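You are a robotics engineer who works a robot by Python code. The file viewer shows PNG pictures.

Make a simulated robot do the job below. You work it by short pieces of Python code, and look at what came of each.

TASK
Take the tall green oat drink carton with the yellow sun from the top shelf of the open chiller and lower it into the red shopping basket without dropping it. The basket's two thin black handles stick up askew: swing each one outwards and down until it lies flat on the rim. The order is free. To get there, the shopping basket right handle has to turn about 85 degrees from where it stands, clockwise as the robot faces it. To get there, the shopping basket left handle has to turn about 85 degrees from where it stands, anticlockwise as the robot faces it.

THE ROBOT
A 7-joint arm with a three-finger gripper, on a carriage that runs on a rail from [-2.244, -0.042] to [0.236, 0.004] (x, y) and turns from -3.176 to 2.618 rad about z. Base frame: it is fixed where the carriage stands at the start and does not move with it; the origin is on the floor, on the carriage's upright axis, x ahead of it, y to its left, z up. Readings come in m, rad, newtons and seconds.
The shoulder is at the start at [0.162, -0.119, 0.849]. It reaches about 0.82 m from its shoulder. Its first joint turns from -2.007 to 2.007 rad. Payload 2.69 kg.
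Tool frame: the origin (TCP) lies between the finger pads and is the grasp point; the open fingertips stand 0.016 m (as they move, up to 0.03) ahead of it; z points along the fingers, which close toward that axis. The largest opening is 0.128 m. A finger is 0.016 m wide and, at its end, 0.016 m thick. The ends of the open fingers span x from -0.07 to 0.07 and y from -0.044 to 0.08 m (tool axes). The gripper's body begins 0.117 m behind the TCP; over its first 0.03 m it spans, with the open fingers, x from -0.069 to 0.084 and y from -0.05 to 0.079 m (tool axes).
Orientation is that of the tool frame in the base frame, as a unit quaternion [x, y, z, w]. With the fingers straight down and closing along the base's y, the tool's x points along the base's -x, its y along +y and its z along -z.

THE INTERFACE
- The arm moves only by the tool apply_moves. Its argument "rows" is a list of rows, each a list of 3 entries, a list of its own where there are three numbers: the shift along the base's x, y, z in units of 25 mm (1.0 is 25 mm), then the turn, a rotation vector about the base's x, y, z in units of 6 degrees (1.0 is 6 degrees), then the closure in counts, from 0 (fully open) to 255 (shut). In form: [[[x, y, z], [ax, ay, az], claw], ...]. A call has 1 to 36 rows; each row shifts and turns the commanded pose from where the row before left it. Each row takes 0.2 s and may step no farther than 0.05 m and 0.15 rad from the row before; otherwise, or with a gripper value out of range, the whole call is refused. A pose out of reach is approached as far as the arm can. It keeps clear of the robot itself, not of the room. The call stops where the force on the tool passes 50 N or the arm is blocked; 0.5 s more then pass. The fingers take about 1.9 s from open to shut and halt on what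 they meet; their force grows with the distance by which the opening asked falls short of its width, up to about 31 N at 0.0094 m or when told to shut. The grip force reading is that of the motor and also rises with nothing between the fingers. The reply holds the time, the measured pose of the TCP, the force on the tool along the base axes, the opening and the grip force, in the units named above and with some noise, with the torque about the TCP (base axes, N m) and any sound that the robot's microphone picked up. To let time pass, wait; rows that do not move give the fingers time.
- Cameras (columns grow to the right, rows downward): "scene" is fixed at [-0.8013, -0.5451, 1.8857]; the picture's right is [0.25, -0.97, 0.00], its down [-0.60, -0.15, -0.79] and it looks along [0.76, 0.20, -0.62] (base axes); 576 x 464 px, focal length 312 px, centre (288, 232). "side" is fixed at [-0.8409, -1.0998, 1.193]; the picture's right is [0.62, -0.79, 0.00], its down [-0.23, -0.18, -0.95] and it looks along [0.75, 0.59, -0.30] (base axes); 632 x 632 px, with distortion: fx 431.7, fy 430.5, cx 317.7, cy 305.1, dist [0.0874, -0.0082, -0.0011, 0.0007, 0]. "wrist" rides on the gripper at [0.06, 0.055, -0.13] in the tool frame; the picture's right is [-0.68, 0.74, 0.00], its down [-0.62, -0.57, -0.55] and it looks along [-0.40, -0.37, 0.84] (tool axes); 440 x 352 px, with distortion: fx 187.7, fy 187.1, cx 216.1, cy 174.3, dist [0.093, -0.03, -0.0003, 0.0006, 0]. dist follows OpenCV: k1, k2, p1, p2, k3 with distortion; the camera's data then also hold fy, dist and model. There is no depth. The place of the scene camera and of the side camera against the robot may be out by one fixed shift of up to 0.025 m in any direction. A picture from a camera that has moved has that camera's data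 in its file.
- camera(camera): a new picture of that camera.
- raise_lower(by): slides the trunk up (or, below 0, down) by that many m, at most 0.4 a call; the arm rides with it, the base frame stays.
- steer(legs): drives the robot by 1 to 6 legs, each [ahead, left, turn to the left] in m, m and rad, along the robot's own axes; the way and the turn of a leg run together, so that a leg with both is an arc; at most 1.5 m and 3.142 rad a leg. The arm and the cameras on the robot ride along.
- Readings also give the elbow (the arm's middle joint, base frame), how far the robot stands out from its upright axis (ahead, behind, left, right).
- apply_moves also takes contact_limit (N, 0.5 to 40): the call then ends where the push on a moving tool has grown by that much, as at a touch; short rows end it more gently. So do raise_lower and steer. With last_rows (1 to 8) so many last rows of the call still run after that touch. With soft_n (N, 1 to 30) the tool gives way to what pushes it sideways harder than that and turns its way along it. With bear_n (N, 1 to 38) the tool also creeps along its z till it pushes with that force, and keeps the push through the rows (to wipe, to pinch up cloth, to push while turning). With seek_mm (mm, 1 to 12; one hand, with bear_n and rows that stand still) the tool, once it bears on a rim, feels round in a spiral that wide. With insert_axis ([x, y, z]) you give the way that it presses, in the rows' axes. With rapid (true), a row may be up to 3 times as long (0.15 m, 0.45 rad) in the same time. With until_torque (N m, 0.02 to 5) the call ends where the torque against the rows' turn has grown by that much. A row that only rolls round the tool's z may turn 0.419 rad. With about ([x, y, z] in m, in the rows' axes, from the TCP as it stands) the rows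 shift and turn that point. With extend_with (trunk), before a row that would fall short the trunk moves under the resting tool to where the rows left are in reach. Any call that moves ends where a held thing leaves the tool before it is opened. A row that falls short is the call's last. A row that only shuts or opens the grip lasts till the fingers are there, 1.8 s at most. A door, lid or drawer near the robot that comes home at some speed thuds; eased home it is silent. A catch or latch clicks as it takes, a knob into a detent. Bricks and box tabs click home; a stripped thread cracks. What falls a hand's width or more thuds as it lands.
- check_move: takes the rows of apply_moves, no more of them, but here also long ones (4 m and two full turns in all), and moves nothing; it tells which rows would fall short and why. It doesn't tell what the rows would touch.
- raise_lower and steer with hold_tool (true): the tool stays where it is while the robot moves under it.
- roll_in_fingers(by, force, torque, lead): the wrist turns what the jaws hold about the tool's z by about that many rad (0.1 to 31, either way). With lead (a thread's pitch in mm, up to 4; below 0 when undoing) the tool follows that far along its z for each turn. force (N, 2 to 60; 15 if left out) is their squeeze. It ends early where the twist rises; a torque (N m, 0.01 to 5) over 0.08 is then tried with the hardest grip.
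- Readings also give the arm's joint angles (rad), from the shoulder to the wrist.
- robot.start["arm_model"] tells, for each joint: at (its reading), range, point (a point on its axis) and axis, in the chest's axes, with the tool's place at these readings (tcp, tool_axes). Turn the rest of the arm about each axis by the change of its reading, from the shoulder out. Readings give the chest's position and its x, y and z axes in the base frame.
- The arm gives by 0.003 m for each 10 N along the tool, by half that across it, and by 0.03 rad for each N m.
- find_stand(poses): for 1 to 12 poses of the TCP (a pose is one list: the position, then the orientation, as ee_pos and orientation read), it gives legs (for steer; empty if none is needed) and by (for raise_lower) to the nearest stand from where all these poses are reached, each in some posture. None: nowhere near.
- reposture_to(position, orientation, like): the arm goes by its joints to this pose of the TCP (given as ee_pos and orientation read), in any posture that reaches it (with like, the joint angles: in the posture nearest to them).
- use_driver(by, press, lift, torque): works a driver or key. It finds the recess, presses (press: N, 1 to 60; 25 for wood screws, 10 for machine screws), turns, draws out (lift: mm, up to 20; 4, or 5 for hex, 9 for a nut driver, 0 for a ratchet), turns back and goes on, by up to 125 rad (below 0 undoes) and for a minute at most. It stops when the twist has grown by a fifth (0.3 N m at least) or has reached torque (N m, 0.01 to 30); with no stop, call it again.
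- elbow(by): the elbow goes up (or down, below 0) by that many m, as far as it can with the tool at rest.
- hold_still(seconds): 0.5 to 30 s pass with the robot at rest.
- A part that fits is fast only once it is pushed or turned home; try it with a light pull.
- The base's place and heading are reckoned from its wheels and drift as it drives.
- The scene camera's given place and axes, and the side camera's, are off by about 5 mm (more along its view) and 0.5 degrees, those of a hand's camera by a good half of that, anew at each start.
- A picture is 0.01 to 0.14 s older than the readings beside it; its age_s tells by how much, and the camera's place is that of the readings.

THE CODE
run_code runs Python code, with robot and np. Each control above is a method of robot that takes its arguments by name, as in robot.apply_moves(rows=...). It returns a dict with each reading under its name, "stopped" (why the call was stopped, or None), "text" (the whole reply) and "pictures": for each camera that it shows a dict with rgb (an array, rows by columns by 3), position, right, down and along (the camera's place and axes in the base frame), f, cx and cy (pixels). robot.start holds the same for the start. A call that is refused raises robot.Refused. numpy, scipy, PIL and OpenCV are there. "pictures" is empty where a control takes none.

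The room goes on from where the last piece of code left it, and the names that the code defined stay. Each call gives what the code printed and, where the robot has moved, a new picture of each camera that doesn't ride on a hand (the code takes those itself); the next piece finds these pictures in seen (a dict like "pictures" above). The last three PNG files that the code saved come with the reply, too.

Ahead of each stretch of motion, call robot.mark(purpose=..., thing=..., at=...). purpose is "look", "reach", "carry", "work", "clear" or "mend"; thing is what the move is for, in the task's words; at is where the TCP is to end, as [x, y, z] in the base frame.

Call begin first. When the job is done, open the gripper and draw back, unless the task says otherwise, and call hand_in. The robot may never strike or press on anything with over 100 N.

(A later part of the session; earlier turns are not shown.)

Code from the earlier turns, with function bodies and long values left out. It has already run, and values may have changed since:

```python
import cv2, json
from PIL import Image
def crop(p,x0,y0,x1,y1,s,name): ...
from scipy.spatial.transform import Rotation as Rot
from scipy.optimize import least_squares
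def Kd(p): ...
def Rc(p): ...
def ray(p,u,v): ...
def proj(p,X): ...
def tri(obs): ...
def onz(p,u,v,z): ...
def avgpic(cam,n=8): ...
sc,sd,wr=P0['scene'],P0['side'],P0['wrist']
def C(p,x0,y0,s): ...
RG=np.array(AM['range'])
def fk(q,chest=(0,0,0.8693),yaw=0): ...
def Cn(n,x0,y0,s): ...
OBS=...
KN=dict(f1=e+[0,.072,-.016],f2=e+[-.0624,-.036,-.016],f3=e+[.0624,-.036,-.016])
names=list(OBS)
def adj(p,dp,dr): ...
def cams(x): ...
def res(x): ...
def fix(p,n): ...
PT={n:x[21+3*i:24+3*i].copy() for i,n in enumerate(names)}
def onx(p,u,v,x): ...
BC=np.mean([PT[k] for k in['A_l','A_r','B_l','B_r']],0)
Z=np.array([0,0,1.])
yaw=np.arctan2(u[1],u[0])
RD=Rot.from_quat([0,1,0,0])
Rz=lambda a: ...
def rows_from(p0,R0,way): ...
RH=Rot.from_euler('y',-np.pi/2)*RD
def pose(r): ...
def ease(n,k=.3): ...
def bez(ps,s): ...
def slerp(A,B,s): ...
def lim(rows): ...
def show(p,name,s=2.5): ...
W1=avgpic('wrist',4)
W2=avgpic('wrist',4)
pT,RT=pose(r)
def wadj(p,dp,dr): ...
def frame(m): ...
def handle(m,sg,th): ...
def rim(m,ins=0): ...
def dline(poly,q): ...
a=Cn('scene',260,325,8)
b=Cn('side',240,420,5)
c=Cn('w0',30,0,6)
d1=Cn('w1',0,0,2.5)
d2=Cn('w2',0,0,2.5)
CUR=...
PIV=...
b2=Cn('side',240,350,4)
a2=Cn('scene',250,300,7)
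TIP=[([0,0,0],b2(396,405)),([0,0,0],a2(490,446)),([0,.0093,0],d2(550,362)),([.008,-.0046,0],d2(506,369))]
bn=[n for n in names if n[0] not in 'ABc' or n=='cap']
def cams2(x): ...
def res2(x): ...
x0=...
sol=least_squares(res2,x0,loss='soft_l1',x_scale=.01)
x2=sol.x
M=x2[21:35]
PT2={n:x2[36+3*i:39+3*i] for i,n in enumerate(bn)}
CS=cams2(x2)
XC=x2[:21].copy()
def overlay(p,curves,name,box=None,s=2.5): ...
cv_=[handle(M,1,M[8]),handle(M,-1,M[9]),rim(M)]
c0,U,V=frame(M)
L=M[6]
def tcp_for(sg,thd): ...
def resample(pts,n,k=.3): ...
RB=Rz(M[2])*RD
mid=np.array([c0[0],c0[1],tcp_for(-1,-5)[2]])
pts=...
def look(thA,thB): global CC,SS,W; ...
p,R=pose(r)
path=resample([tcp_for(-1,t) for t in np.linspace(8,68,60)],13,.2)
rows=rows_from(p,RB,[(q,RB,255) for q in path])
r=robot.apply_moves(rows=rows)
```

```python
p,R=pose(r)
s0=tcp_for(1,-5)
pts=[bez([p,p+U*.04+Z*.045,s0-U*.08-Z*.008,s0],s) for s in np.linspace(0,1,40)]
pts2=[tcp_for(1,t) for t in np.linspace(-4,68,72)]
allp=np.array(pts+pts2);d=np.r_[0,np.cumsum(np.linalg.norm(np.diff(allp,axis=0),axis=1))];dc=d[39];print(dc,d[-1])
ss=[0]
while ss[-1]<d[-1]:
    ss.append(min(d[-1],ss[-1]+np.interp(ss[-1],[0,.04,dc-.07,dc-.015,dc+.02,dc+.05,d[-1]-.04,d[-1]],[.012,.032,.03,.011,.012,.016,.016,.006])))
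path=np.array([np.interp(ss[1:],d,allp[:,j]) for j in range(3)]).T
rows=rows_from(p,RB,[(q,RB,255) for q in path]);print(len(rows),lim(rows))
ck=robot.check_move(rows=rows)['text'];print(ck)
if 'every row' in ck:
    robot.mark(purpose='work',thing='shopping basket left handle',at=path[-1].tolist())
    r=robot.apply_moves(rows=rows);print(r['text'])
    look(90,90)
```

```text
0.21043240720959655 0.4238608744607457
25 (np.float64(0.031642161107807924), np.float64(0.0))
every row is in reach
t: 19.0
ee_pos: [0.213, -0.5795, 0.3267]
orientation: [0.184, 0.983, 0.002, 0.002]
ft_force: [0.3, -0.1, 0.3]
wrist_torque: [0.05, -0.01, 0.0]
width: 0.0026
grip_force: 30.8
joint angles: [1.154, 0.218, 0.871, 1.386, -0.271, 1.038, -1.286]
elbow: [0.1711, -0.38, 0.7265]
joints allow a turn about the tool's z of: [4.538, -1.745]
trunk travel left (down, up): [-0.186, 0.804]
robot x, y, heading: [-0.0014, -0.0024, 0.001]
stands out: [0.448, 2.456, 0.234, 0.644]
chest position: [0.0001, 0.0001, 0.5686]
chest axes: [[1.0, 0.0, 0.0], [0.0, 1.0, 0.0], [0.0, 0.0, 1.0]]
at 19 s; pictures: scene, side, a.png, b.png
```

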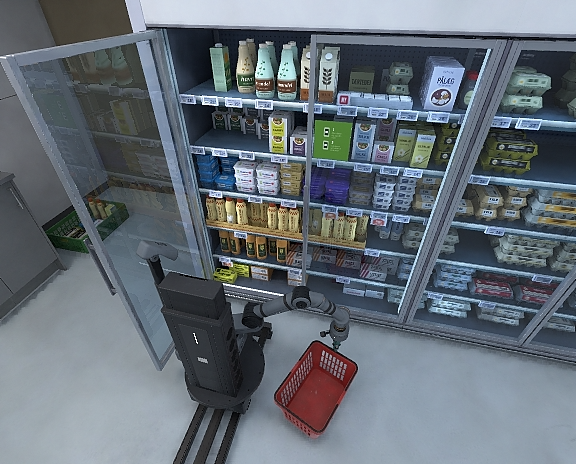

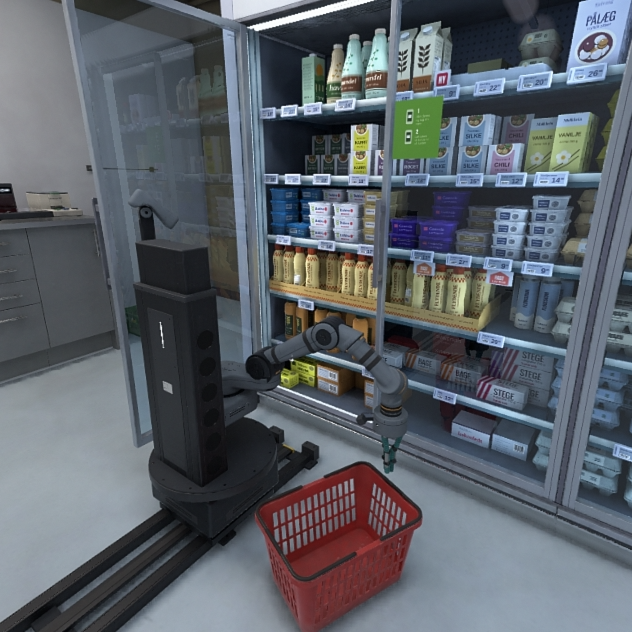

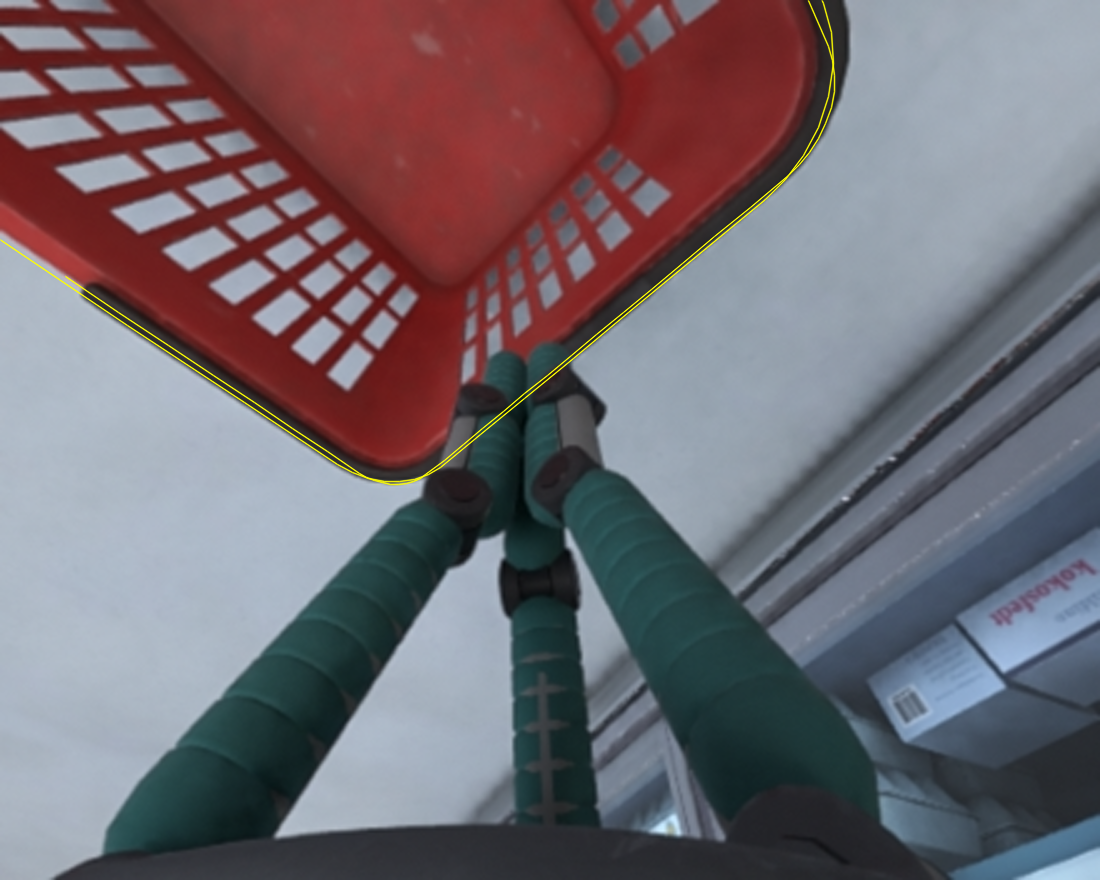

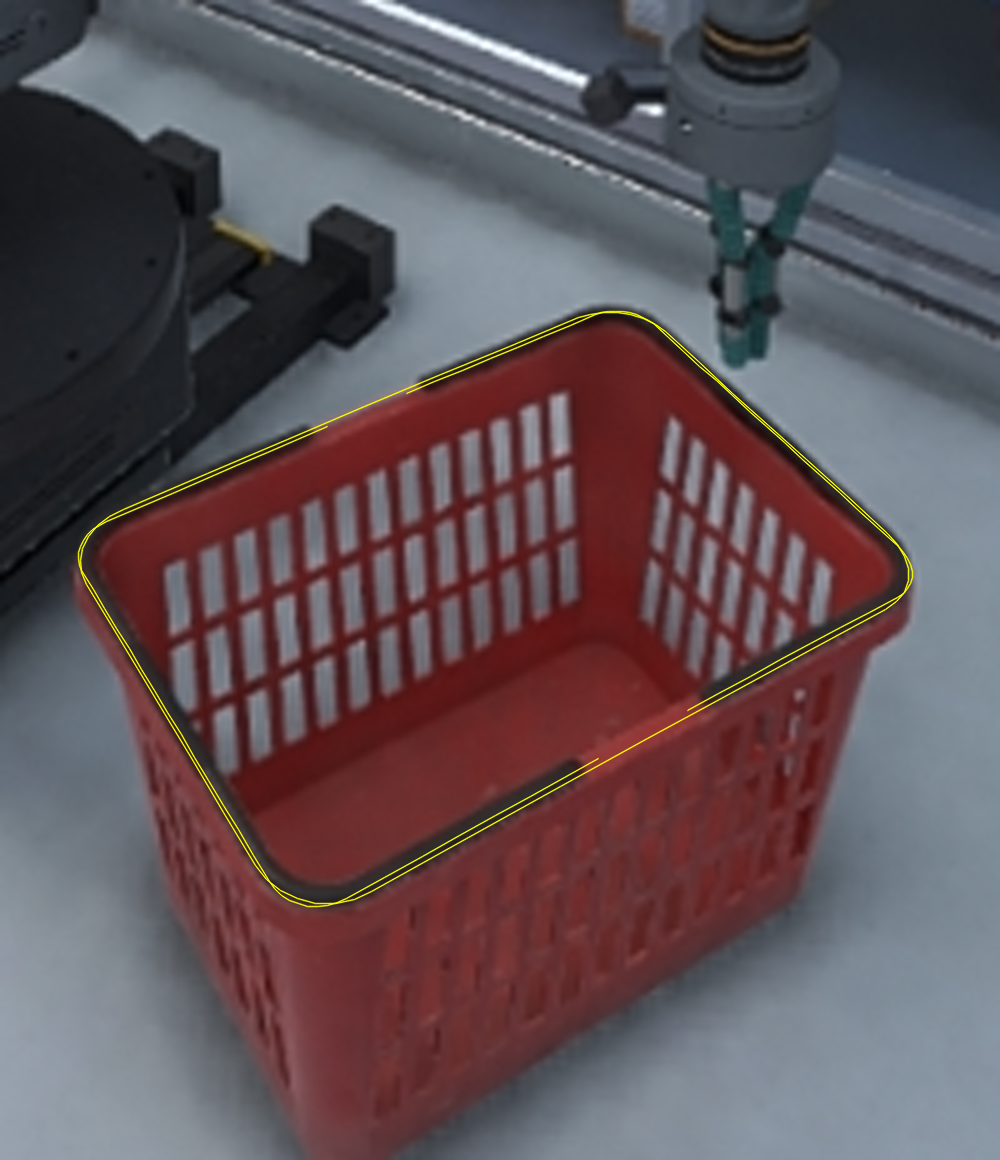

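```python
def ikstep(q,pt,Rt,ch,Wt=np.array([1,1,1,1,1,1,1.])):
    q=q.copy()
    for it in range(40):
        pp,RR,_=fk(q,ch);er=np.r_[pt-pp,.3*(Rt*Rot.from_matrix(RR).inv()).as_rotvec()]
        if np.linalg.norm(er)<2e-4:break
        J=np.zeros((6,7))
        for j in range(7):
            qq=q.copy();qq[j]+=1e-4;p2,R2,_=fk(qq,ch);J[:,j]=np.r_[p2-pp,.3*Rot.from_matrix(R2@RR.T).as_rotvec()]/1e-4
        dq=Wt*(J.T@np.linalg.solve((J*Wt)@J.T+1e-5*np.eye(6),er));q=np.clip(q+dq*min(1,.1/np.abs(dq).max()),RG[:,0],RG[:,1])
    return q,np.linalg.norm(er)
def sim(way,q,ch):
    for i,(pt,Rt,g) in enumerate(way):
        q,er=ikstep(q,pt,Rt,ch);_,_,js=fk(q,ch)
        print(i,np.round(pt,3),np.round(q,2),'el',np.round(js[3],2),'wr',np.round(js[5],2),round(er,3))
def retime(f,n,k=.2,wrot=.33):
    s=np.linspace(0,1,200);ps=[f(t) for t in s]
    d=np.r_[0,np.cumsum([max(np.linalg.norm(b[0]-a[0]),wrot*(b[1]*a[1].inv()).magnitude()) for a,b in zip(ps,ps[1:])])]
    return [f(t) for t in np.interp(ease(n,k)*d[-1],d,s)]
PRE=np.array([.70,.21,1.575])
def up_path(p,R):
    def f(s):
        yw=bez([M[2],-.9,-.2,0,0],s);pit=bez([0,.75,1.45,np.pi/2,np.pi/2],s)
        return bez([p,[.43,-.50,1.28],[.52,-.12,1.56],[.57,.21,1.575],PRE],s),Rz(float(yw))*Rot.from_euler('y',-float(pit))*RD
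    w=retime(f,32,.17)
    return [(a,b,np.interp(i,[2,16],[255,0])) for i,(a,b) in enumerate(w)]
p,R=pose(r)
way=up_path(p+Z*.8,RB);rows=rows_from(p+Z*.8,RB,way);print(lim(rows))
sim(way,np.array(r['joint angles']),(0,0,1.3686))
print(robot.check_move(rows=rows+rows_from(PRE,RH,[(PRE+[.165,0,0],RH,0),(PRE+[.165,0,.025],RH,0)]))['text'])
```

```text
(np.float64(0.039990916289053755), np.float64(0.09859007171369862))
0 [ 0.217 -0.578  1.13 ] [ 1.15  0.22  0.86  1.4  -0.26  1.02 -1.28] el [ 0.17 -0.38  1.53] wr [ 0.21 -0.58  1.41] 0.0
1 [ 0.226 -0.574  1.136] [ 1.14  0.23  0.82  1.44 -0.21  0.99 -1.27] el [ 0.17 -0.37  1.54] wr [ 0.21 -0.57  1.42] 0.0
2 [ 0.241 -0.567  1.148] [ 1.12  0.25  0.76  1.52 -0.14  0.94 -1.26] el [ 0.17 -0.36  1.55] wr [ 0.22 -0.56  1.43] 0.0
3 [ 0.26  -0.556  1.164] [ 1.09  0.27  0.68  1.63 -0.03  0.86 -1.26] el [ 0.18 -0.34  1.57] wr [ 0.22 -0.53  1.44] 0.0
4 [ 0.283 -0.539  1.185] [ 1.06  0.29  0.57  1.76  0.12  0.77 -1.29] el [ 0.18 -0.32  1.59] wr [ 0.22 -0.51  1.46] 0.0
5 [ 0.307 -0.518  1.209] [ 1.02  0.31  0.45  1.91  0.29  0.68 -1.35] el [ 0.18 -0.29  1.61] wr [ 0.22 -0.47  1.47] 0.0
6 [ 0.329 -0.494  1.232] [ 1.    0.31  0.32  2.05  0.48  0.61 -1.44] el [ 0.18 -0.25  1.63] wr [ 0.23 -0.43  1.49] 0.0
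7 [ 0.349 -0.469  1.256] [ 0.97  0.31  0.2   2.18  0.67  0.56 -1.55] el [ 0.17 -0.22  1.64] wr [ 0.23 -0.4   1.5 ] 0.0
8 [ 0.368 -0.442  1.279] [ 0.95  0.3   0.08  2.3   0.84  0.53 -1.66] el [ 0.17 -0.18  1.65] wr [ 0.23 -0.36  1.51] 0.0
9 [ 0.385 -0.414  1.302] [ 0.92  0.29 -0.04  2.4   0.98  0.52 -1.74] el [ 0.16 -0.15  1.66] wr [ 0.23 -0.32  1.52] 0.0
10 [ 0.401 -0.385  1.323] [ 0.88  0.28 -0.17  2.48  1.07  0.52 -1.79] el [ 0.16 -0.11  1.66] wr [ 0.23 -0.29  1.53] 0.0
11 [ 0.417 -0.355  1.345] [ 0.83  0.27 -0.29  2.55  1.14  0.52 -1.8 ] el [ 0.14 -0.07  1.65] wr [ 0.24 -0.25  1.53] 0.0
12 [ 0.431 -0.324  1.366] [ 0.64  0.54 -0.31  2.57  1.13  0.64 -1.89] el [ 0.16 -0.04  1.65] wr [ 0.24 -0.23  1.53] 0.02
13 [ 0.445 -0.292  1.386] [ 0.29  1.08 -0.31  2.53  1.08  0.86 -2.08] el [0.2  0.01 1.65] wr [ 0.24 -0.19  1.54] 0.013
14 [ 0.458 -0.26   1.405] [ 0.03  1.39 -0.31  2.49  1.1   0.95 -2.17] el [0.21 0.05 1.65] wr [ 0.24 -0.16  1.55] 0.001
15 [ 0.471 -0.227  1.424] [-0.17  1.56 -0.31  2.47  1.14  0.98 -2.2 ] el [0.2  0.08 1.65] wr [ 0.24 -0.13  1.55] 0.0
16 [ 0.483 -0.193  1.442] [-0.36  1.68 -0.31  2.45  1.22  0.98 -2.22] el [0.19 0.11 1.65] wr [ 0.25 -0.1   1.56] 0.0
17 [ 0.496 -0.159  1.459] [-0.54  1.76 -0.31  2.43  1.31  0.94 -2.22] el [0.18 0.13 1.65] wr [ 0.25 -0.07  1.56] 0.0
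18 [ 0.508 -0.125  1.475] [-0.7   1.8  -0.31  2.42  1.44  0.87 -2.24] el [0.16 0.15 1.65] wr [ 0.25 -0.04  1.56] 0.0
19 [ 0.519 -0.09   1.49 ] [-0.84  1.79 -0.31  2.41  1.59  0.78 -2.26] el [0.13 0.16 1.65] wr [ 0.26 -0.02  1.57] 0.0
20 [ 0.532 -0.055  1.505] [-0.95  1.75 -0.31  2.4   1.77  0.68 -2.33] el [0.11 0.17 1.65] wr [0.27 0.01 1.57] 0.0
21 [ 0.544 -0.019  1.518] [-1.03  1.66 -0.31  2.39  1.99  0.59 -2.44] el [0.1  0.17 1.65] wr [0.27 0.04 1.57] 0.0
22 [0.557 0.017 1.531] [-1.07  1.54 -0.31  2.38  2.26  0.51 -2.62] el [0.09 0.16 1.65] wr [0.28 0.06 1.57] 0.0
23 [0.57  0.053 1.542] [-1.13  1.43 -0.28  2.35  2.59  0.48 -2.88] el [0.08 0.16 1.65] wr [0.29 0.09 1.57] 0.0
24 [0.585 0.088 1.552] [-1.37  1.55 -0.12  2.2   2.84  0.5  -3.  ] el [0.09 0.15 1.66] wr [0.31 0.12 1.58] 0.034
25 [0.602 0.123 1.561] [-1.54  1.59 -0.    2.06  2.86  0.49 -3.  ] el [0.1  0.15 1.66] wr [0.32 0.14 1.58] 0.049
26 [0.622 0.157 1.568] [-1.66  1.62  0.12  1.91  2.86  0.47 -3.  ] el [0.12 0.16 1.65] wr [0.34 0.17 1.58] 0.068
27 [0.644 0.183 1.572] [-1.75  1.65  0.24  1.75  2.86  0.42 -3.  ] el [0.13 0.16 1.64] wr [0.36 0.19 1.58] 0.081
28 [0.665 0.2   1.574] [-1.84  1.7   0.36  1.57  2.86  0.36 -3.  ] el [0.15 0.17 1.63] wr [0.38 0.2  1.58] 0.086
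29 [0.683 0.208 1.575] [-1.92  1.77  0.47  1.39  2.86  0.29 -3.  ] el [0.17 0.17 1.61] wr [0.4  0.21 1.58] 0.085
30 [0.695 0.21  1.575] [-1.95  1.86  0.59  1.18  2.86  0.19 -3.  ] el [0.19 0.16 1.59] wr [0.42 0.18 1.57] 0.047
31 [0.7   0.21  1.575] [-1.95  2.36  1.04  0.26  2.47 -0.47 -2.3 ] el [0.25 0.04 1.48] wr [ 0.44 -0.04  1.58] 0.474
would fall short: row 25, 26, 27, 28, 29, 30, 31, 32, 33, 34 (row 25: joint 7 at its end (1 is at the shoulder); short by 0.014 m and 0.017 rad; another posture of the arm reaches the last pose; with extend_with the robot looks for a place from which the rows are in reach)
at 19 s; pictures: scene, side
```

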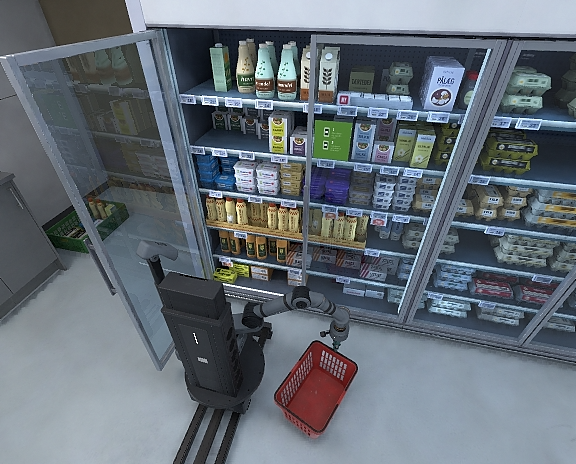

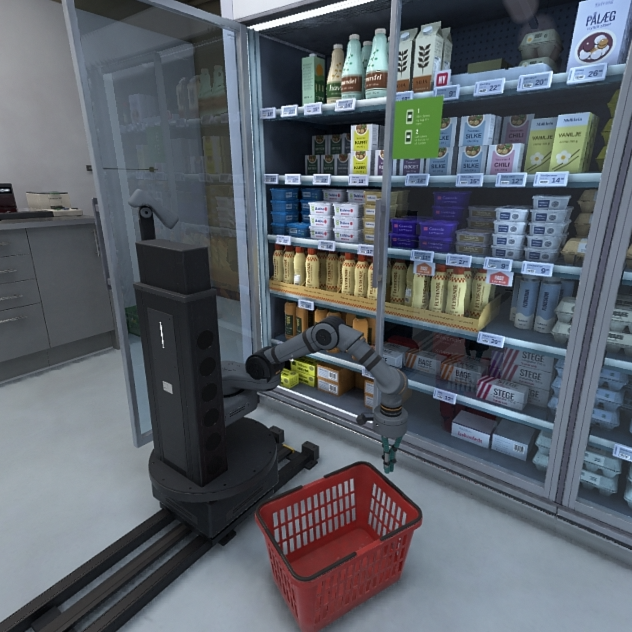

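```python
def ikfix(q1,pt,Rt,ch,seed):
    def f(y):
        pp,RR,_=fk(np.r_[q1,y],ch);return np.r_[pt-pp,.3*(Rt*Rot.from_matrix(RR).inv()).as_rotvec()]
    s=least_squares(f,seed);return np.r_[q1,s.x],np.linalg.norm(s.fun)
for hz in[1.3686,1.28]:
  for pitch in [0,12]:
    Rg=Rot.from_euler('y',np.radians(pitch))*RH
    for X in[.70,.86]:
      for q1 in[.9,.5,0,-.4]:
        q,er=ikfix(q1,np.array([X,.21,1.575]),Rg,(0,0,hz),[-q1-.6,.5,1.3,-1.8,.8,.5])
        print(hz,pitch,X,np.round(q,2),round(er,3))
```

```text
1.3686 0 0.7 [ 0.9  -1.8   0.59  1.19 -2.02  1.08  1.54] 0.0
1.3686 0 0.7 [ 0.5  -1.41  0.35  1.59 -2.15  1.13  1.72] 0.0
1.3686 0 0.7 [ 0.   -0.8   0.12  1.93 -2.27  1.06  1.9 ] 0.0
1.3686 0 0.7 [-0.4  -0.2   0.02  2.05 -2.41  0.89  2.1 ] 0.0
1.3686 0 0.86 [ 0.9  -1.54  1.09  0.27 -1.51  0.7   1.08] 0.044
1.3686 0 0.86 [ 0.5  -1.14  0.91  0.56 -1.63  0.75  1.21] 0.0
1.3686 0 0.86 [ 0.   -0.52  0.57  1.22 -2.1   0.66  1.82] 0.0
1.3686 0 0.86 [-0.4   0.02  0.51  1.33 -2.29  0.53  2.08] 0.0
1.3686 12 0.7 [ 0.9  -1.79  0.63  0.86 -1.54  1.09  1.01] 0.0
1.3686 12 0.7 [ 0.5  -1.4   0.34  1.35 -1.68  1.04  1.28] 0.0
1.3686 12 0.7 [ 0.   -0.79  0.09  1.71 -1.74  0.89  1.45] 0.0
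1.3686 12 0.7 [-0.4  -0.19 -0.01  1.83 -1.74  0.67  1.53] 0.0
1.3686 12 0.86 [ 0.9  -1.53  1.02  0.27 -1.18  0.79  0.74] 0.065
1.3686 12 0.86 [ 0.5  -1.12  0.96  0.27 -1.14  0.92  0.61] 0.02
1.3686 12 0.86 [ 0.   -0.52  0.62  0.89 -1.25  0.68  0.94] 0.0
1.3686 12 0.86 [-0.4   0.03  0.53  1.03 -1.16  0.49  0.95] 0.0
1.28 0 0.7 [ 0.9  -1.8   0.68  0.63 -1.67  1.09  0.95] 0.0
1.28 0 0.7 [ 0.5  -1.41  0.34  1.23 -1.85  1.06  1.28] 0.0
1.28 0 0.7 [ 0.   -0.8   0.08  1.6  -1.92  0.94  1.46] 0.0
1.28 0 0.7 [-0.4  -0.2  -0.03  1.72 -1.93  0.71  1.6 ] 0.0
1.28 0 0.86 [ 0.9  -1.53  0.97  0.27 -1.37  0.67  0.91] 0.075
1.28 0 0.86 [ 0.5  -1.12  0.91  0.27 -1.3   0.78  0.76] 0.03
1.28 0 0.86 [ 0.   -0.52  0.64  0.71 -1.37  0.66  0.98] 0.0
1.28 0 0.86 [-0.4   0.02  0.54  0.89 -1.35  0.46  1.09] 0.0
1.28 12 0.7 [ 0.9  -1.78  0.76  0.27 -1.35  1.27  0.48] 0.022
1.28 12 0.7 [ 0.5  -1.4   0.45  0.78 -1.43  1.22  0.69] 0.0
1.28 12 0.7 [ 0.   -0.79  0.13  1.27 -1.41  1.01  0.89] 0.0
1.28 12 0.7 [-0.4  -0.19  0.02  1.41 -1.25  0.79  0.86] 0.0
1.28 12 0.86 [ 0.9  -1.52  0.91  0.27 -1.1   0.78  0.62] 0.099
1.28 12 0.86 [ 0.5  -1.11  0.84  0.27 -1.06  0.91  0.49] 0.058
1.28 12 0.86 [ 0.   -0.51  0.77  0.27 -0.93  0.99  0.31] 0.022
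1.28 12 0.86 [-0.4   0.03  0.74  0.27 -0.75  0.95  0.17] 0.013
at 19 s; pictures: none, as the robot has not moved
```

```python
def handpts(pt,Rt,carton=False):
    P_=[[.085*np.cos(a_),.085*np.sin(a_),z] for a_ in np.radians([90,210,330]) for z in(.03,-.03,-.07)]+[[.055*np.cos(a_),.055*np.sin(a_),z] for a_ in np.radians(range(0,360,45)) for z in(-.117,-.19,-.3)]+[[.08,.075,-.13]]
    if carton:P_+=[[x_,y_,z_] for x_ in(-.11,.115) for y_ in(-.025,.045) for z_ in(-.035,.05)]
    return pt+Rt.apply(P_)
PRE=np.array([.68,.21,1.58])
def up_f(p,R,E=PRE):
    w0=p-R.apply([0,0,.28]);w1=E-[.28,0,0]
    def f(s):
        yw=bez([M[2],-.5,-.6,-.3,0,0],s);pit=bez([0,.1,.5,1.45,np.pi/2,np.pi/2],s)
        Rt=Rz(float(yw))*Rot.from_euler('y',-float(pit))*RD
        return bez([w0,[.35,-.45,1.5],[.45,-.2,1.62],[.33,.1,1.62],[.33,.21,1.58],w1],s)+Rt.apply([0,0,.28]),Rt
    return f
w=retime(up_f(p+Z*.8,RB),32,.17)
way=[(a_,b_,np.interp(i,[2,16],[255,0])) for i,(a_,b_) in enumerate(w)]
rows=rows_from(p+Z*.8,RB,way);print(lim(rows))
sim(way,np.array(r['joint angles']),(0,0,1.3686))
for i,(a_,b_,g) in enumerate(way):
    h=handpts(a_,b_);k=h[:,0]>.52
    if k.any():print(i,h[k].min(0),h[k].max(0))
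print(robot.check_move(rows=rows+rows_from(PRE,RH,[(PRE+[.18,0,0],RH,0),(PRE+[.18,0,.025],RH,0)]))['text'])
```

```text
(np.float64(0.039508462621696716), np.float64(0.07710216595248107))
0 [ 0.217 -0.577  1.129] [ 1.14  0.22  0.86  1.4  -0.27  1.03 -1.27] el [ 0.17 -0.38  1.53] wr [ 0.22 -0.58  1.41] 0.0
1 [ 0.226 -0.57   1.134] [ 1.13  0.22  0.83  1.43 -0.26  1.02 -1.25] el [ 0.18 -0.37  1.54] wr [ 0.22 -0.57  1.41] 0.0
2 [ 0.241 -0.559  1.143] [ 1.1   0.23  0.79  1.48 -0.25  1.   -1.22] el [ 0.19 -0.36  1.55] wr [ 0.24 -0.56  1.42] 0.0
3 [ 0.26  -0.543  1.154] [ 1.06  0.23  0.73  1.55 -0.22  0.98 -1.18] el [ 0.2  -0.35  1.56] wr [ 0.25 -0.54  1.43] 0.0
4 [ 0.285 -0.523  1.168] [ 1.02  0.24  0.66  1.63 -0.18  0.95 -1.13] el [ 0.21 -0.33  1.57] wr [ 0.27 -0.52  1.45] 0.0
5 [ 0.312 -0.5    1.185] [ 0.97  0.24  0.58  1.72 -0.14  0.91 -1.08] el [ 0.22 -0.3   1.59] wr [ 0.29 -0.49  1.46] 0.0
6 [ 0.339 -0.476  1.201] [ 0.91  0.24  0.49  1.8  -0.09  0.87 -1.04] el [ 0.22 -0.28  1.61] wr [ 0.3  -0.46  1.48] 0.0
7 [ 0.365 -0.452  1.218] [ 0.86  0.24  0.41  1.88 -0.03  0.82 -0.99] el [ 0.23 -0.25  1.62] wr [ 0.32 -0.43  1.49] 0.0
8 [ 0.391 -0.427  1.235] [ 0.81  0.24  0.32  1.95  0.02  0.78 -0.95] el [ 0.23 -0.22  1.63] wr [ 0.33 -0.4   1.51] 0.0
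9 [ 0.416 -0.402  1.252] [ 0.76  0.24  0.24  2.02  0.07  0.73 -0.91] el [ 0.23 -0.19  1.64] wr [ 0.34 -0.36  1.52] 0.0
10 [ 0.44  -0.376  1.27 ] [ 0.7   0.24  0.16  2.08  0.13  0.68 -0.87] el [ 0.23 -0.16  1.65] wr [ 0.35 -0.33  1.53] 0.0
11 [ 0.463 -0.35   1.288] [ 0.64  0.24  0.07  2.14  0.17  0.63 -0.82] el [ 0.22 -0.14  1.65] wr [ 0.36 -0.3   1.54] 0.0
12 [ 0.484 -0.323  1.307] [ 0.57  0.23 -0.    2.19  0.21  0.58 -0.77] el [ 0.22 -0.11  1.66] wr [ 0.36 -0.26  1.55] 0.0
13 [ 0.505 -0.295  1.327] [ 0.5   0.24 -0.08  2.23  0.23  0.53 -0.71] el [ 0.21 -0.08  1.66] wr [ 0.37 -0.23  1.56] 0.0
14 [ 0.523 -0.267  1.347] [ 0.42  0.25 -0.15  2.26  0.25  0.47 -0.65] el [ 0.2  -0.06  1.66] wr [ 0.37 -0.19  1.57] 0.0
15 [ 0.541 -0.237  1.367] [ 0.32  0.28 -0.21  2.29  0.25  0.42 -0.57] el [ 0.19 -0.04  1.66] wr [ 0.37 -0.16  1.57] 0.0
16 [ 0.556 -0.207  1.387] [ 0.22  0.32 -0.26  2.31  0.24  0.36 -0.5 ] el [ 0.18 -0.01  1.66] wr [ 0.37 -0.13  1.58] 0.0
17 [ 0.57  -0.176  1.407] [ 0.1   0.38 -0.3   2.32  0.23  0.3  -0.43] el [0.17 0.01 1.65] wr [ 0.37 -0.1   1.59] 0.0
18 [ 0.583 -0.145  1.428] [-0.03  0.46 -0.31  2.32  0.23  0.24 -0.39] el [0.17 0.03 1.65] wr [ 0.37 -0.07  1.59] 0.009
19 [ 0.594 -0.112  1.447] [-0.18  0.56 -0.31  2.32  0.26  0.17 -0.37] el [0.16 0.05 1.65] wr [ 0.37 -0.04  1.59] 0.015
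20 [ 0.603 -0.079  1.467] [-0.33  0.66 -0.31  2.31  0.28  0.09 -0.34] el [0.16 0.07 1.65] wr [ 0.37 -0.01  1.59] 0.015
21 [ 0.611 -0.045  1.486] [-0.48  0.76 -0.31  2.29  0.29  0.01 -0.3 ] el [0.15 0.09 1.65] wr [0.37 0.02 1.59] 0.006
22 [ 0.617 -0.011  1.504] [-0.64  0.86 -0.29  2.26  0.32 -0.08 -0.28] el [0.14 0.1  1.65] wr [0.36 0.05 1.6 ] 0.0
23 [0.623 0.024 1.521] [-0.8   0.96 -0.25  2.22  0.38 -0.17 -0.28] el [0.13 0.12 1.66] wr [0.36 0.08 1.6 ] 0.0
24 [0.627 0.06  1.537] [-0.94  1.03 -0.2   2.18  0.46 -0.26 -0.3 ] el [0.13 0.13 1.66] wr [0.36 0.11 1.59] 0.0
25 [0.632 0.097 1.551] [-1.05  1.05 -0.15  2.15  0.54 -0.36 -0.32] el [0.13 0.14 1.66] wr [0.36 0.13 1.59] 0.0
26 [0.636 0.133 1.564] [-1.12  1.04 -0.1   2.11  0.6  -0.45 -0.33] el [0.13 0.14 1.66] wr [0.36 0.16 1.59] 0.0
27 [0.643 0.166 1.573] [-1.16  1.01 -0.05  2.08  0.64 -0.53 -0.32] el [0.14 0.15 1.66] wr [0.36 0.18 1.59] 0.0
28 [0.652 0.19  1.578] [-1.18  0.98 -0.01  2.04  0.65 -0.58 -0.3 ] el [0.15 0.15 1.66] wr [0.37 0.2  1.58] 0.0
29 [0.664 0.205 1.58 ] [-1.18  0.95  0.04  2.    0.65 -0.6  -0.29] el [0.17 0.16 1.65] wr [0.38 0.21 1.58] 0.0
30 [0.675 0.21  1.58 ] [-1.16  0.93  0.07  1.96  0.65 -0.6  -0.29] el [0.18 0.16 1.65] wr [0.4  0.21 1.58] 0.0
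31 [0.68 0.21 1.58] [-1.16  0.92  0.09  1.94  0.65 -0.59 -0.29] el [0.18 0.16 1.65] wr [0.4  0.21 1.58] 0.0
12 [ 0.5352 -0.3958  1.2811] [ 0.5363 -0.253   1.3172]
13 [ 0.5266 -0.3671  1.3017] [ 0.5565 -0.2112  1.3924]
14 [ 0.5206 -0.3374  1.3229] [ 0.5761 -0.1714  1.4154]
15 [ 0.5305 -0.3066  1.3445] [ 0.5938 -0.1405  1.468 ]
16 [ 0.5399 -0.2747  1.3664] [ 0.6097 -0.1092  1.4887]
17 [ 0.5239 -0.2419  1.3315] [ 0.6236 -0.0774  1.5117]
18 [ 0.523  -0.2081  1.3501] [ 0.6356 -0.0451  1.54  ]
19 [ 0.5257 -0.1734  1.3689] [ 0.6458 -0.0124  1.5549]
20 [ 0.5201 -0.1379  1.3877] [0.654  0.0206 1.569 ]
21 [ 0.5223 -0.1018  1.4062] [0.6606 0.054  1.5821]
22 [ 0.5235 -0.0649  1.4243] [0.6655 0.0876 1.5963]
23 [ 0.5241 -0.0275  1.4419] [0.6689 0.1216 1.6105]
24 [0.5243 0.0104 1.4586] [0.6712 0.1559 1.6233]
25 [0.5246 0.0489 1.4741] [0.6728 0.1904 1.6345]
26 [0.5203 0.0875 1.488 ] [0.6745 0.2248 1.6438]
27 [0.5219 0.1176 1.498 ] [0.6778 0.2546 1.6499]
28 [0.5224 0.1384 1.5005] [0.6841 0.277  1.6529]
29 [0.5342 0.1508 1.5003] [0.6946 0.2905 1.6537]
30 [0.5451 0.1547 1.5   ] [0.7051 0.2946 1.6536]
31 [0.55  0.155 1.5  ] [0.71   0.295  1.6536]
every row is in reach
at 19 s; pictures: scene, side
```

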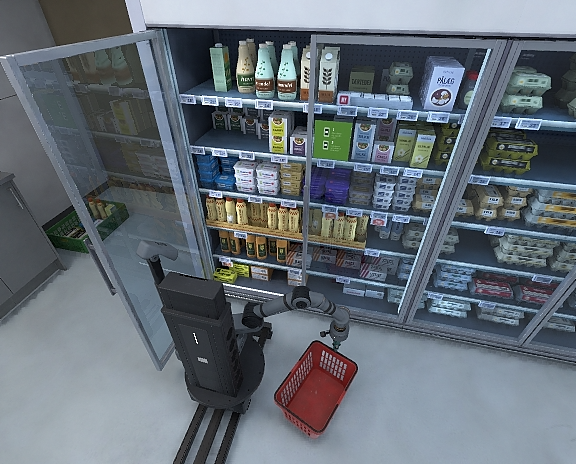

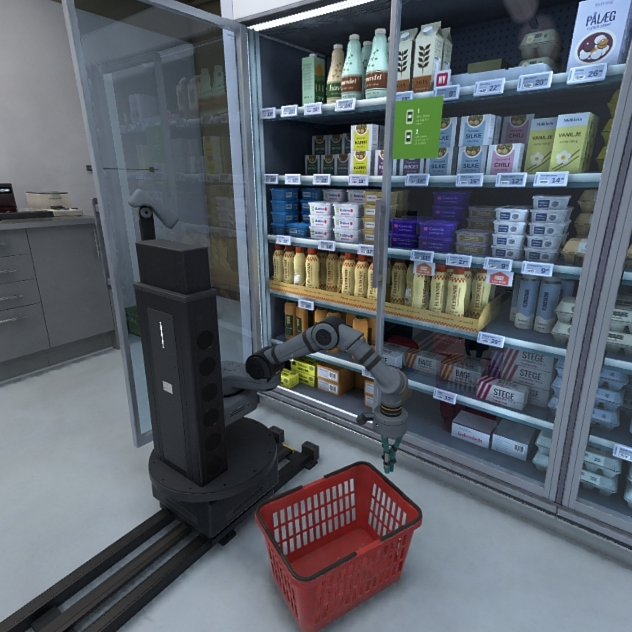

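```python
def boxd(P_,lo,hi):
    d=np.maximum(np.maximum(np.array(lo)-P_,P_-np.array(hi)),0);return np.linalg.norm(d,axis=1)
BOX=[([.60,-2,0],[.66,-.28,1.8]),([.54,-.36,.75],[.62,-.28,1.15]),([.695,-2,0],[1.1,.5,1.47]),([.73,-2,1.4],[1.1,.02,1.72]),([.61,-2,1.745],[1.2,.5,2.1]),([-.1,.35,0],[.66,.45,1.8])]
def clear(pt,Rt,carton=False):
    h=handpts(pt,Rt,carton);return np.array([boxd(h,*b_).min() for b_ in BOX])
ch=(0,0,1.3686);qs=np.array(r['joint angles'])
PRE=np.array([.66,.21,1.585])
qe,_=ikfix(-.1,PRE,RH,ch,[-.7,.1,1.9,-2.2,1,1.9]);print(qe)
def qpath(y,s): return bez([qs,qs+(qe-qs)/3+y[:7],qs+(qe-qs)*2/3+y[7:],qe],s)
def cost(y):
    o=[y*.05];prev=None
    for s in np.linspace(0,1,21):
        q=qpath(y,s);pp,RR,_=fk(q,ch);Rt=Rot.from_matrix(RR)
        o.append(np.maximum(0,np.array([.09,.08,.05,.06,.05,.04])-clear(pp,Rt))*10)
        o.append([max(0,.9-q[5])*.5,max(0,-.08-q[2])*2,max(0,q[3]-2.2)*2,max(0,abs(q[1])-.5)*.3])
        if prev is not None:o+= [(pp-prev[0])*2,(Rt*prev[1].inv()).as_rotvec()*.6]
        prev=(pp,Rt)
    return np.concatenate(o)
y=least_squares(cost,np.zeros(14),max_nfev=30).x
pa,Ra,_=fk(qs,ch);Ra=Rot.from_matrix(Ra)
def mkf(p,R):
    def f(s):
        pp,RR,_=fk(qpath(y,s),ch);return pp+(p-pa)*(1-s),Rot.from_rotvec((R*Ra.inv()).as_rotvec()*(1-s))*Rot.from_matrix(RR)
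    return f
w=retime(mkf(p+Z*.8,RB),32,.17)
way=[(a_,b_,np.interp(i,[2,16],[255,0])) for i,(a_,b_) in enumerate(w)]
rows=rows_from(p+Z*.8,RB,way);print(lim(rows))
sim(way,qs,ch)
print(np.min([clear(a_,b_) for a_,b_,g in way],0))
print(robot.check_move(rows=rows+rows_from(PRE,RH,[(PRE+[.2,0,0],RH,0),(PRE+[.2,0,.025],RH,0)]))['text'])
```

```text
[-0.1    -0.7704 -0.0193  2.0475 -2.2304  1.1181  1.8396]
(np.float64(0.04248650542428638), np.float64(0.12873694472155262))
0 [ 0.216 -0.576  1.13 ] [ 1.14  0.22  0.85  1.4  -0.28  1.04 -1.27] el [ 0.17 -0.38  1.53] wr [ 0.22 -0.58  1.41] 0.0
1 [ 0.222 -0.566  1.138] [ 1.12  0.22  0.82  1.44 -0.29  1.03 -1.23] el [ 0.18 -0.37  1.54] wr [ 0.22 -0.57  1.42] 0.0
2 [ 0.232 -0.551  1.15 ] [ 1.09  0.23  0.76  1.5  -0.3   1.03 -1.18] el [ 0.19 -0.36  1.55] wr [ 0.24 -0.55  1.43] 0.0
3 [ 0.247 -0.53   1.164] [ 1.04  0.24  0.69  1.58 -0.32  1.03 -1.11] el [ 0.2  -0.34  1.57] wr [ 0.26 -0.53  1.44] 0.0
4 [ 0.266 -0.503  1.181] [ 0.98  0.24  0.61  1.67 -0.34  1.02 -1.02] el [ 0.21 -0.31  1.58] wr [ 0.28 -0.5   1.46] 0.0
5 [ 0.289 -0.472  1.198] [ 0.91  0.24  0.52  1.75 -0.36  1.03 -0.93] el [ 0.23 -0.28  1.6 ] wr [ 0.31 -0.47  1.48] 0.0
6 [ 0.312 -0.439  1.213] [ 0.84  0.24  0.43  1.83 -0.38  1.03 -0.84] el [ 0.24 -0.25  1.61] wr [ 0.33 -0.43  1.49] 0.0
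7 [ 0.334 -0.406  1.227] [ 0.77  0.23  0.36  1.89 -0.41  1.04 -0.74] el [ 0.25 -0.22  1.63] wr [ 0.36 -0.39  1.51] 0.0
8 [ 0.357 -0.373  1.24 ] [ 0.69  0.21  0.29  1.95 -0.43  1.06 -0.65] el [ 0.25 -0.19  1.63] wr [ 0.38 -0.35  1.52] 0.0
9 [ 0.379 -0.339  1.253] [ 0.6   0.2   0.22  1.99 -0.46  1.08 -0.56] el [ 0.26 -0.16  1.64] wr [ 0.4  -0.31  1.53] 0.0
10 [ 0.4   -0.304  1.265] [ 0.52  0.18  0.16  2.02 -0.49  1.1  -0.47] el [ 0.26 -0.13  1.65] wr [ 0.42 -0.26  1.54] 0.0
11 [ 0.42  -0.269  1.277] [ 0.43  0.16  0.11  2.04 -0.53  1.12 -0.37] el [ 0.26 -0.1   1.65] wr [ 0.44 -0.22  1.55] 0.0
12 [ 0.439 -0.233  1.29 ] [ 0.33  0.14  0.06  2.05 -0.57  1.15 -0.28] el [ 0.26 -0.07  1.65] wr [ 0.45 -0.17  1.56] 0.0
13 [ 0.457 -0.196  1.302] [ 0.23  0.11  0.02  2.05 -0.61  1.18 -0.18] el [ 0.25 -0.05  1.66] wr [ 0.46 -0.13  1.57] 0.0
14 [ 0.474 -0.16   1.315] [ 0.14  0.09 -0.02  2.05 -0.66  1.2  -0.08] el [ 0.25 -0.03  1.66] wr [ 0.46 -0.08  1.58] 0.0
15 [ 0.489 -0.123  1.329] [ 0.03  0.07 -0.05  2.04 -0.71  1.23  0.02] el [ 0.24 -0.01  1.66] wr [ 0.46 -0.03  1.59] 0.0
16 [ 0.504 -0.086  1.345] [-0.07  0.05 -0.07  2.03 -0.77  1.25  0.13] el [0.23 0.01 1.66] wr [0.46 0.01 1.6 ] 0.0
17 [ 0.517 -0.049  1.361] [-0.17  0.04 -0.09  2.01 -0.84  1.27  0.24] el [0.22 0.03 1.66] wr [0.45 0.06 1.61] 0.0
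18 [ 0.53  -0.012  1.379] [-0.27  0.02 -0.11  1.99 -0.91  1.29  0.36] el [0.22 0.04 1.66] wr [0.44 0.1  1.62] 0.0
19 [0.542 0.023 1.399] [-0.37  0.01 -0.12  1.97 -1.    1.29  0.49] el [0.21 0.06 1.66] wr [0.43 0.14 1.63] 0.0
20 [0.555 0.056 1.422] [-0.46  0.01 -0.12  1.95 -1.09  1.28  0.63] el [0.2  0.07 1.66] wr [0.41 0.17 1.63] 0.0
21 [0.568 0.086 1.446] [-0.53  0.   -0.12  1.94 -1.19  1.26  0.77] el [0.19 0.08 1.66] wr [0.4  0.2  1.64] 0.0
22 [0.581 0.111 1.469] [-0.59 -0.   -0.12  1.93 -1.3   1.23  0.92] el [0.19 0.09 1.66] wr [0.38 0.22 1.64] 0.0
23 [0.594 0.132 1.493] [-0.63 -0.01 -0.12  1.94 -1.41  1.19  1.06] el [0.19 0.09 1.66] wr [0.38 0.23 1.64] 0.0
24 [0.607 0.151 1.517] [-0.66 -0.01 -0.12  1.95 -1.54  1.15  1.21] el [0.18 0.1  1.66] wr [0.37 0.24 1.63] 0.0
25 [0.62  0.167 1.54 ] [-0.66 -0.02 -0.12  1.97 -1.68  1.1   1.37] el [0.18 0.1  1.66] wr [0.37 0.25 1.63] 0.0
26 [0.633 0.182 1.561] [-0.65 -0.04 -0.12  2.   -1.83  1.04  1.54] el [0.19 0.1  1.66] wr [0.37 0.24 1.62] 0.0
27 [0.643 0.194 1.576] [-0.62 -0.07 -0.11  2.04 -1.99  0.99  1.7 ] el [0.19 0.09 1.66] wr [0.37 0.24 1.61] 0.0
28 [0.651 0.202 1.584] [-0.57 -0.1  -0.11  2.08 -2.13  0.96  1.83] el [0.19 0.09 1.66] wr [0.37 0.23 1.6 ] 0.0
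29 [0.656 0.207 1.586] [-0.53 -0.13 -0.11  2.11 -2.24  0.93  1.94] el [0.2  0.08 1.66] wr [0.38 0.22 1.59] 0.0
30 [0.659 0.209 1.586] [-0.5  -0.16 -0.11  2.14 -2.31  0.91  2.  ] el [0.2  0.08 1.66] wr [0.38 0.21 1.59] 0.0
31 [0.66  0.21  1.585] [-0.48 -0.17 -0.11  2.15 -2.34  0.91  2.02] el [0.2  0.07 1.66] wr [0.38 0.21 1.59] 0.0
[0.0856 0.1271 0.0417 0.103  0.0854 0.0465]
every row is in reach
at 19 s; pictures: scene, side
```

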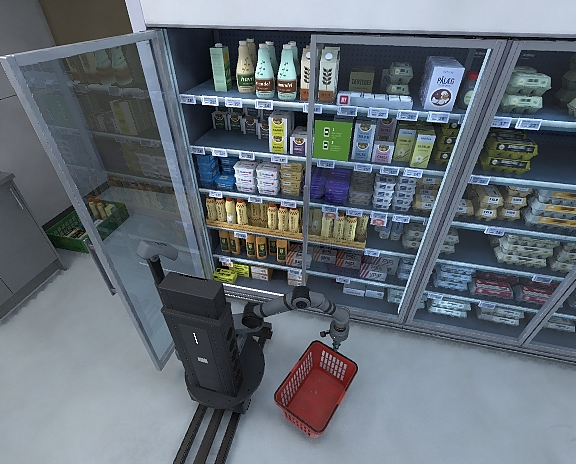

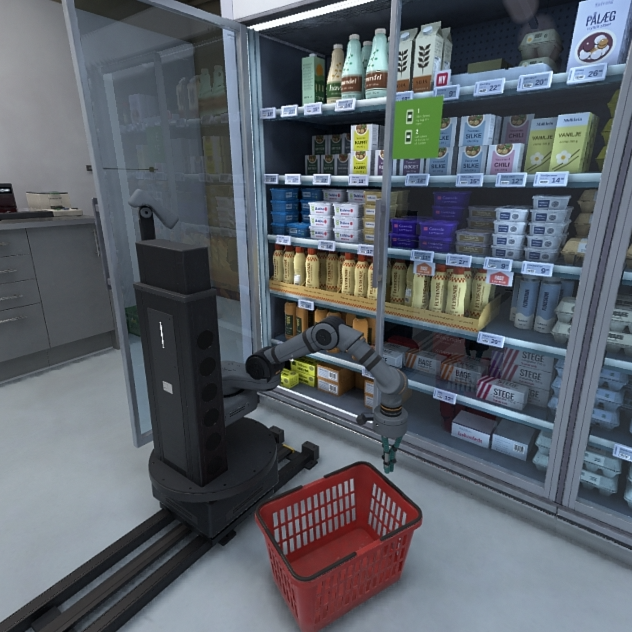

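```python
robot.mark(purpose='reach',thing='tall green oat drink carton',at=[.85,.21,1.575])
r=robot.raise_lower(by=.4);print(r['stopped'],r['ee_pos'])
assert r['stopped'] is None
r=robot.raise_lower(by=.395);print(r['stopped'],r['ee_pos'])
assert r['stopped'] is None
p,R=pose(r)
w=retime(mkf(p,R),34,.17)
way=[(a_,b_,np.interp(i,[2,16],[255,0])) for i,(a_,b_) in enumerate(w)]
rows=rows_from(p,R,way);print(lim(rows))
ck=robot.check_move(rows=rows)['text'];print(ck)
if 'every row' in ck:
    r=robot.apply_moves(rows=rows);print(r['text'])
    W3raw=avgpic('wrist',6);W3=wadj(W3raw,XC[15:18],XC[18:21]);show(W3,'a.png')
    S3=fix(avgpic('side',4),'side');C3=fix(avgpic('scene',4),'scene')
    crop(S3,190,0,390,150,6,'b.png');crop(C3,130,20,290,140,7,'c.png')
```

```text
None [0.2107, -0.5795, 0.7253]
None [0.2112, -0.5782, 1.1212]
(np.float64(0.04002372538249064), np.float64(0.12127565130965966))
every row is in reach
t: 36.3
ee_pos: [0.6607, 0.2071, 1.5842]
orientation: [0.004, 0.709, -0.002, 0.705]
ft_force: [0.3, 0.9, 0.5]
wrist_torque: [-0.04, -0.03, -0.05]
width: 0.1278
grip_force: 0.0
joint angles: [-0.468, -0.19, -0.117, 2.122, -2.297, 0.901, 1.977]
elbow: [0.1998, 0.0733, 1.653]
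joints allow a turn about the tool's z of: [1.047, -5.585]
trunk travel left (down, up): [-0.981, 0.009]
robot x, y, heading: [-0.0014, -0.0024, 0.001]
stands out: [0.677, 2.456, 0.297, 0.219]
chest position: [0.0004, -0.001, 1.3629]
chest axes: [[1.0, 0.0, 0.0], [0.0, 1.0, 0.0002], [0.0, -0.0002, 1.0]]
at 36 s; pictures: scene, side, a.png, b.png, c.png
```

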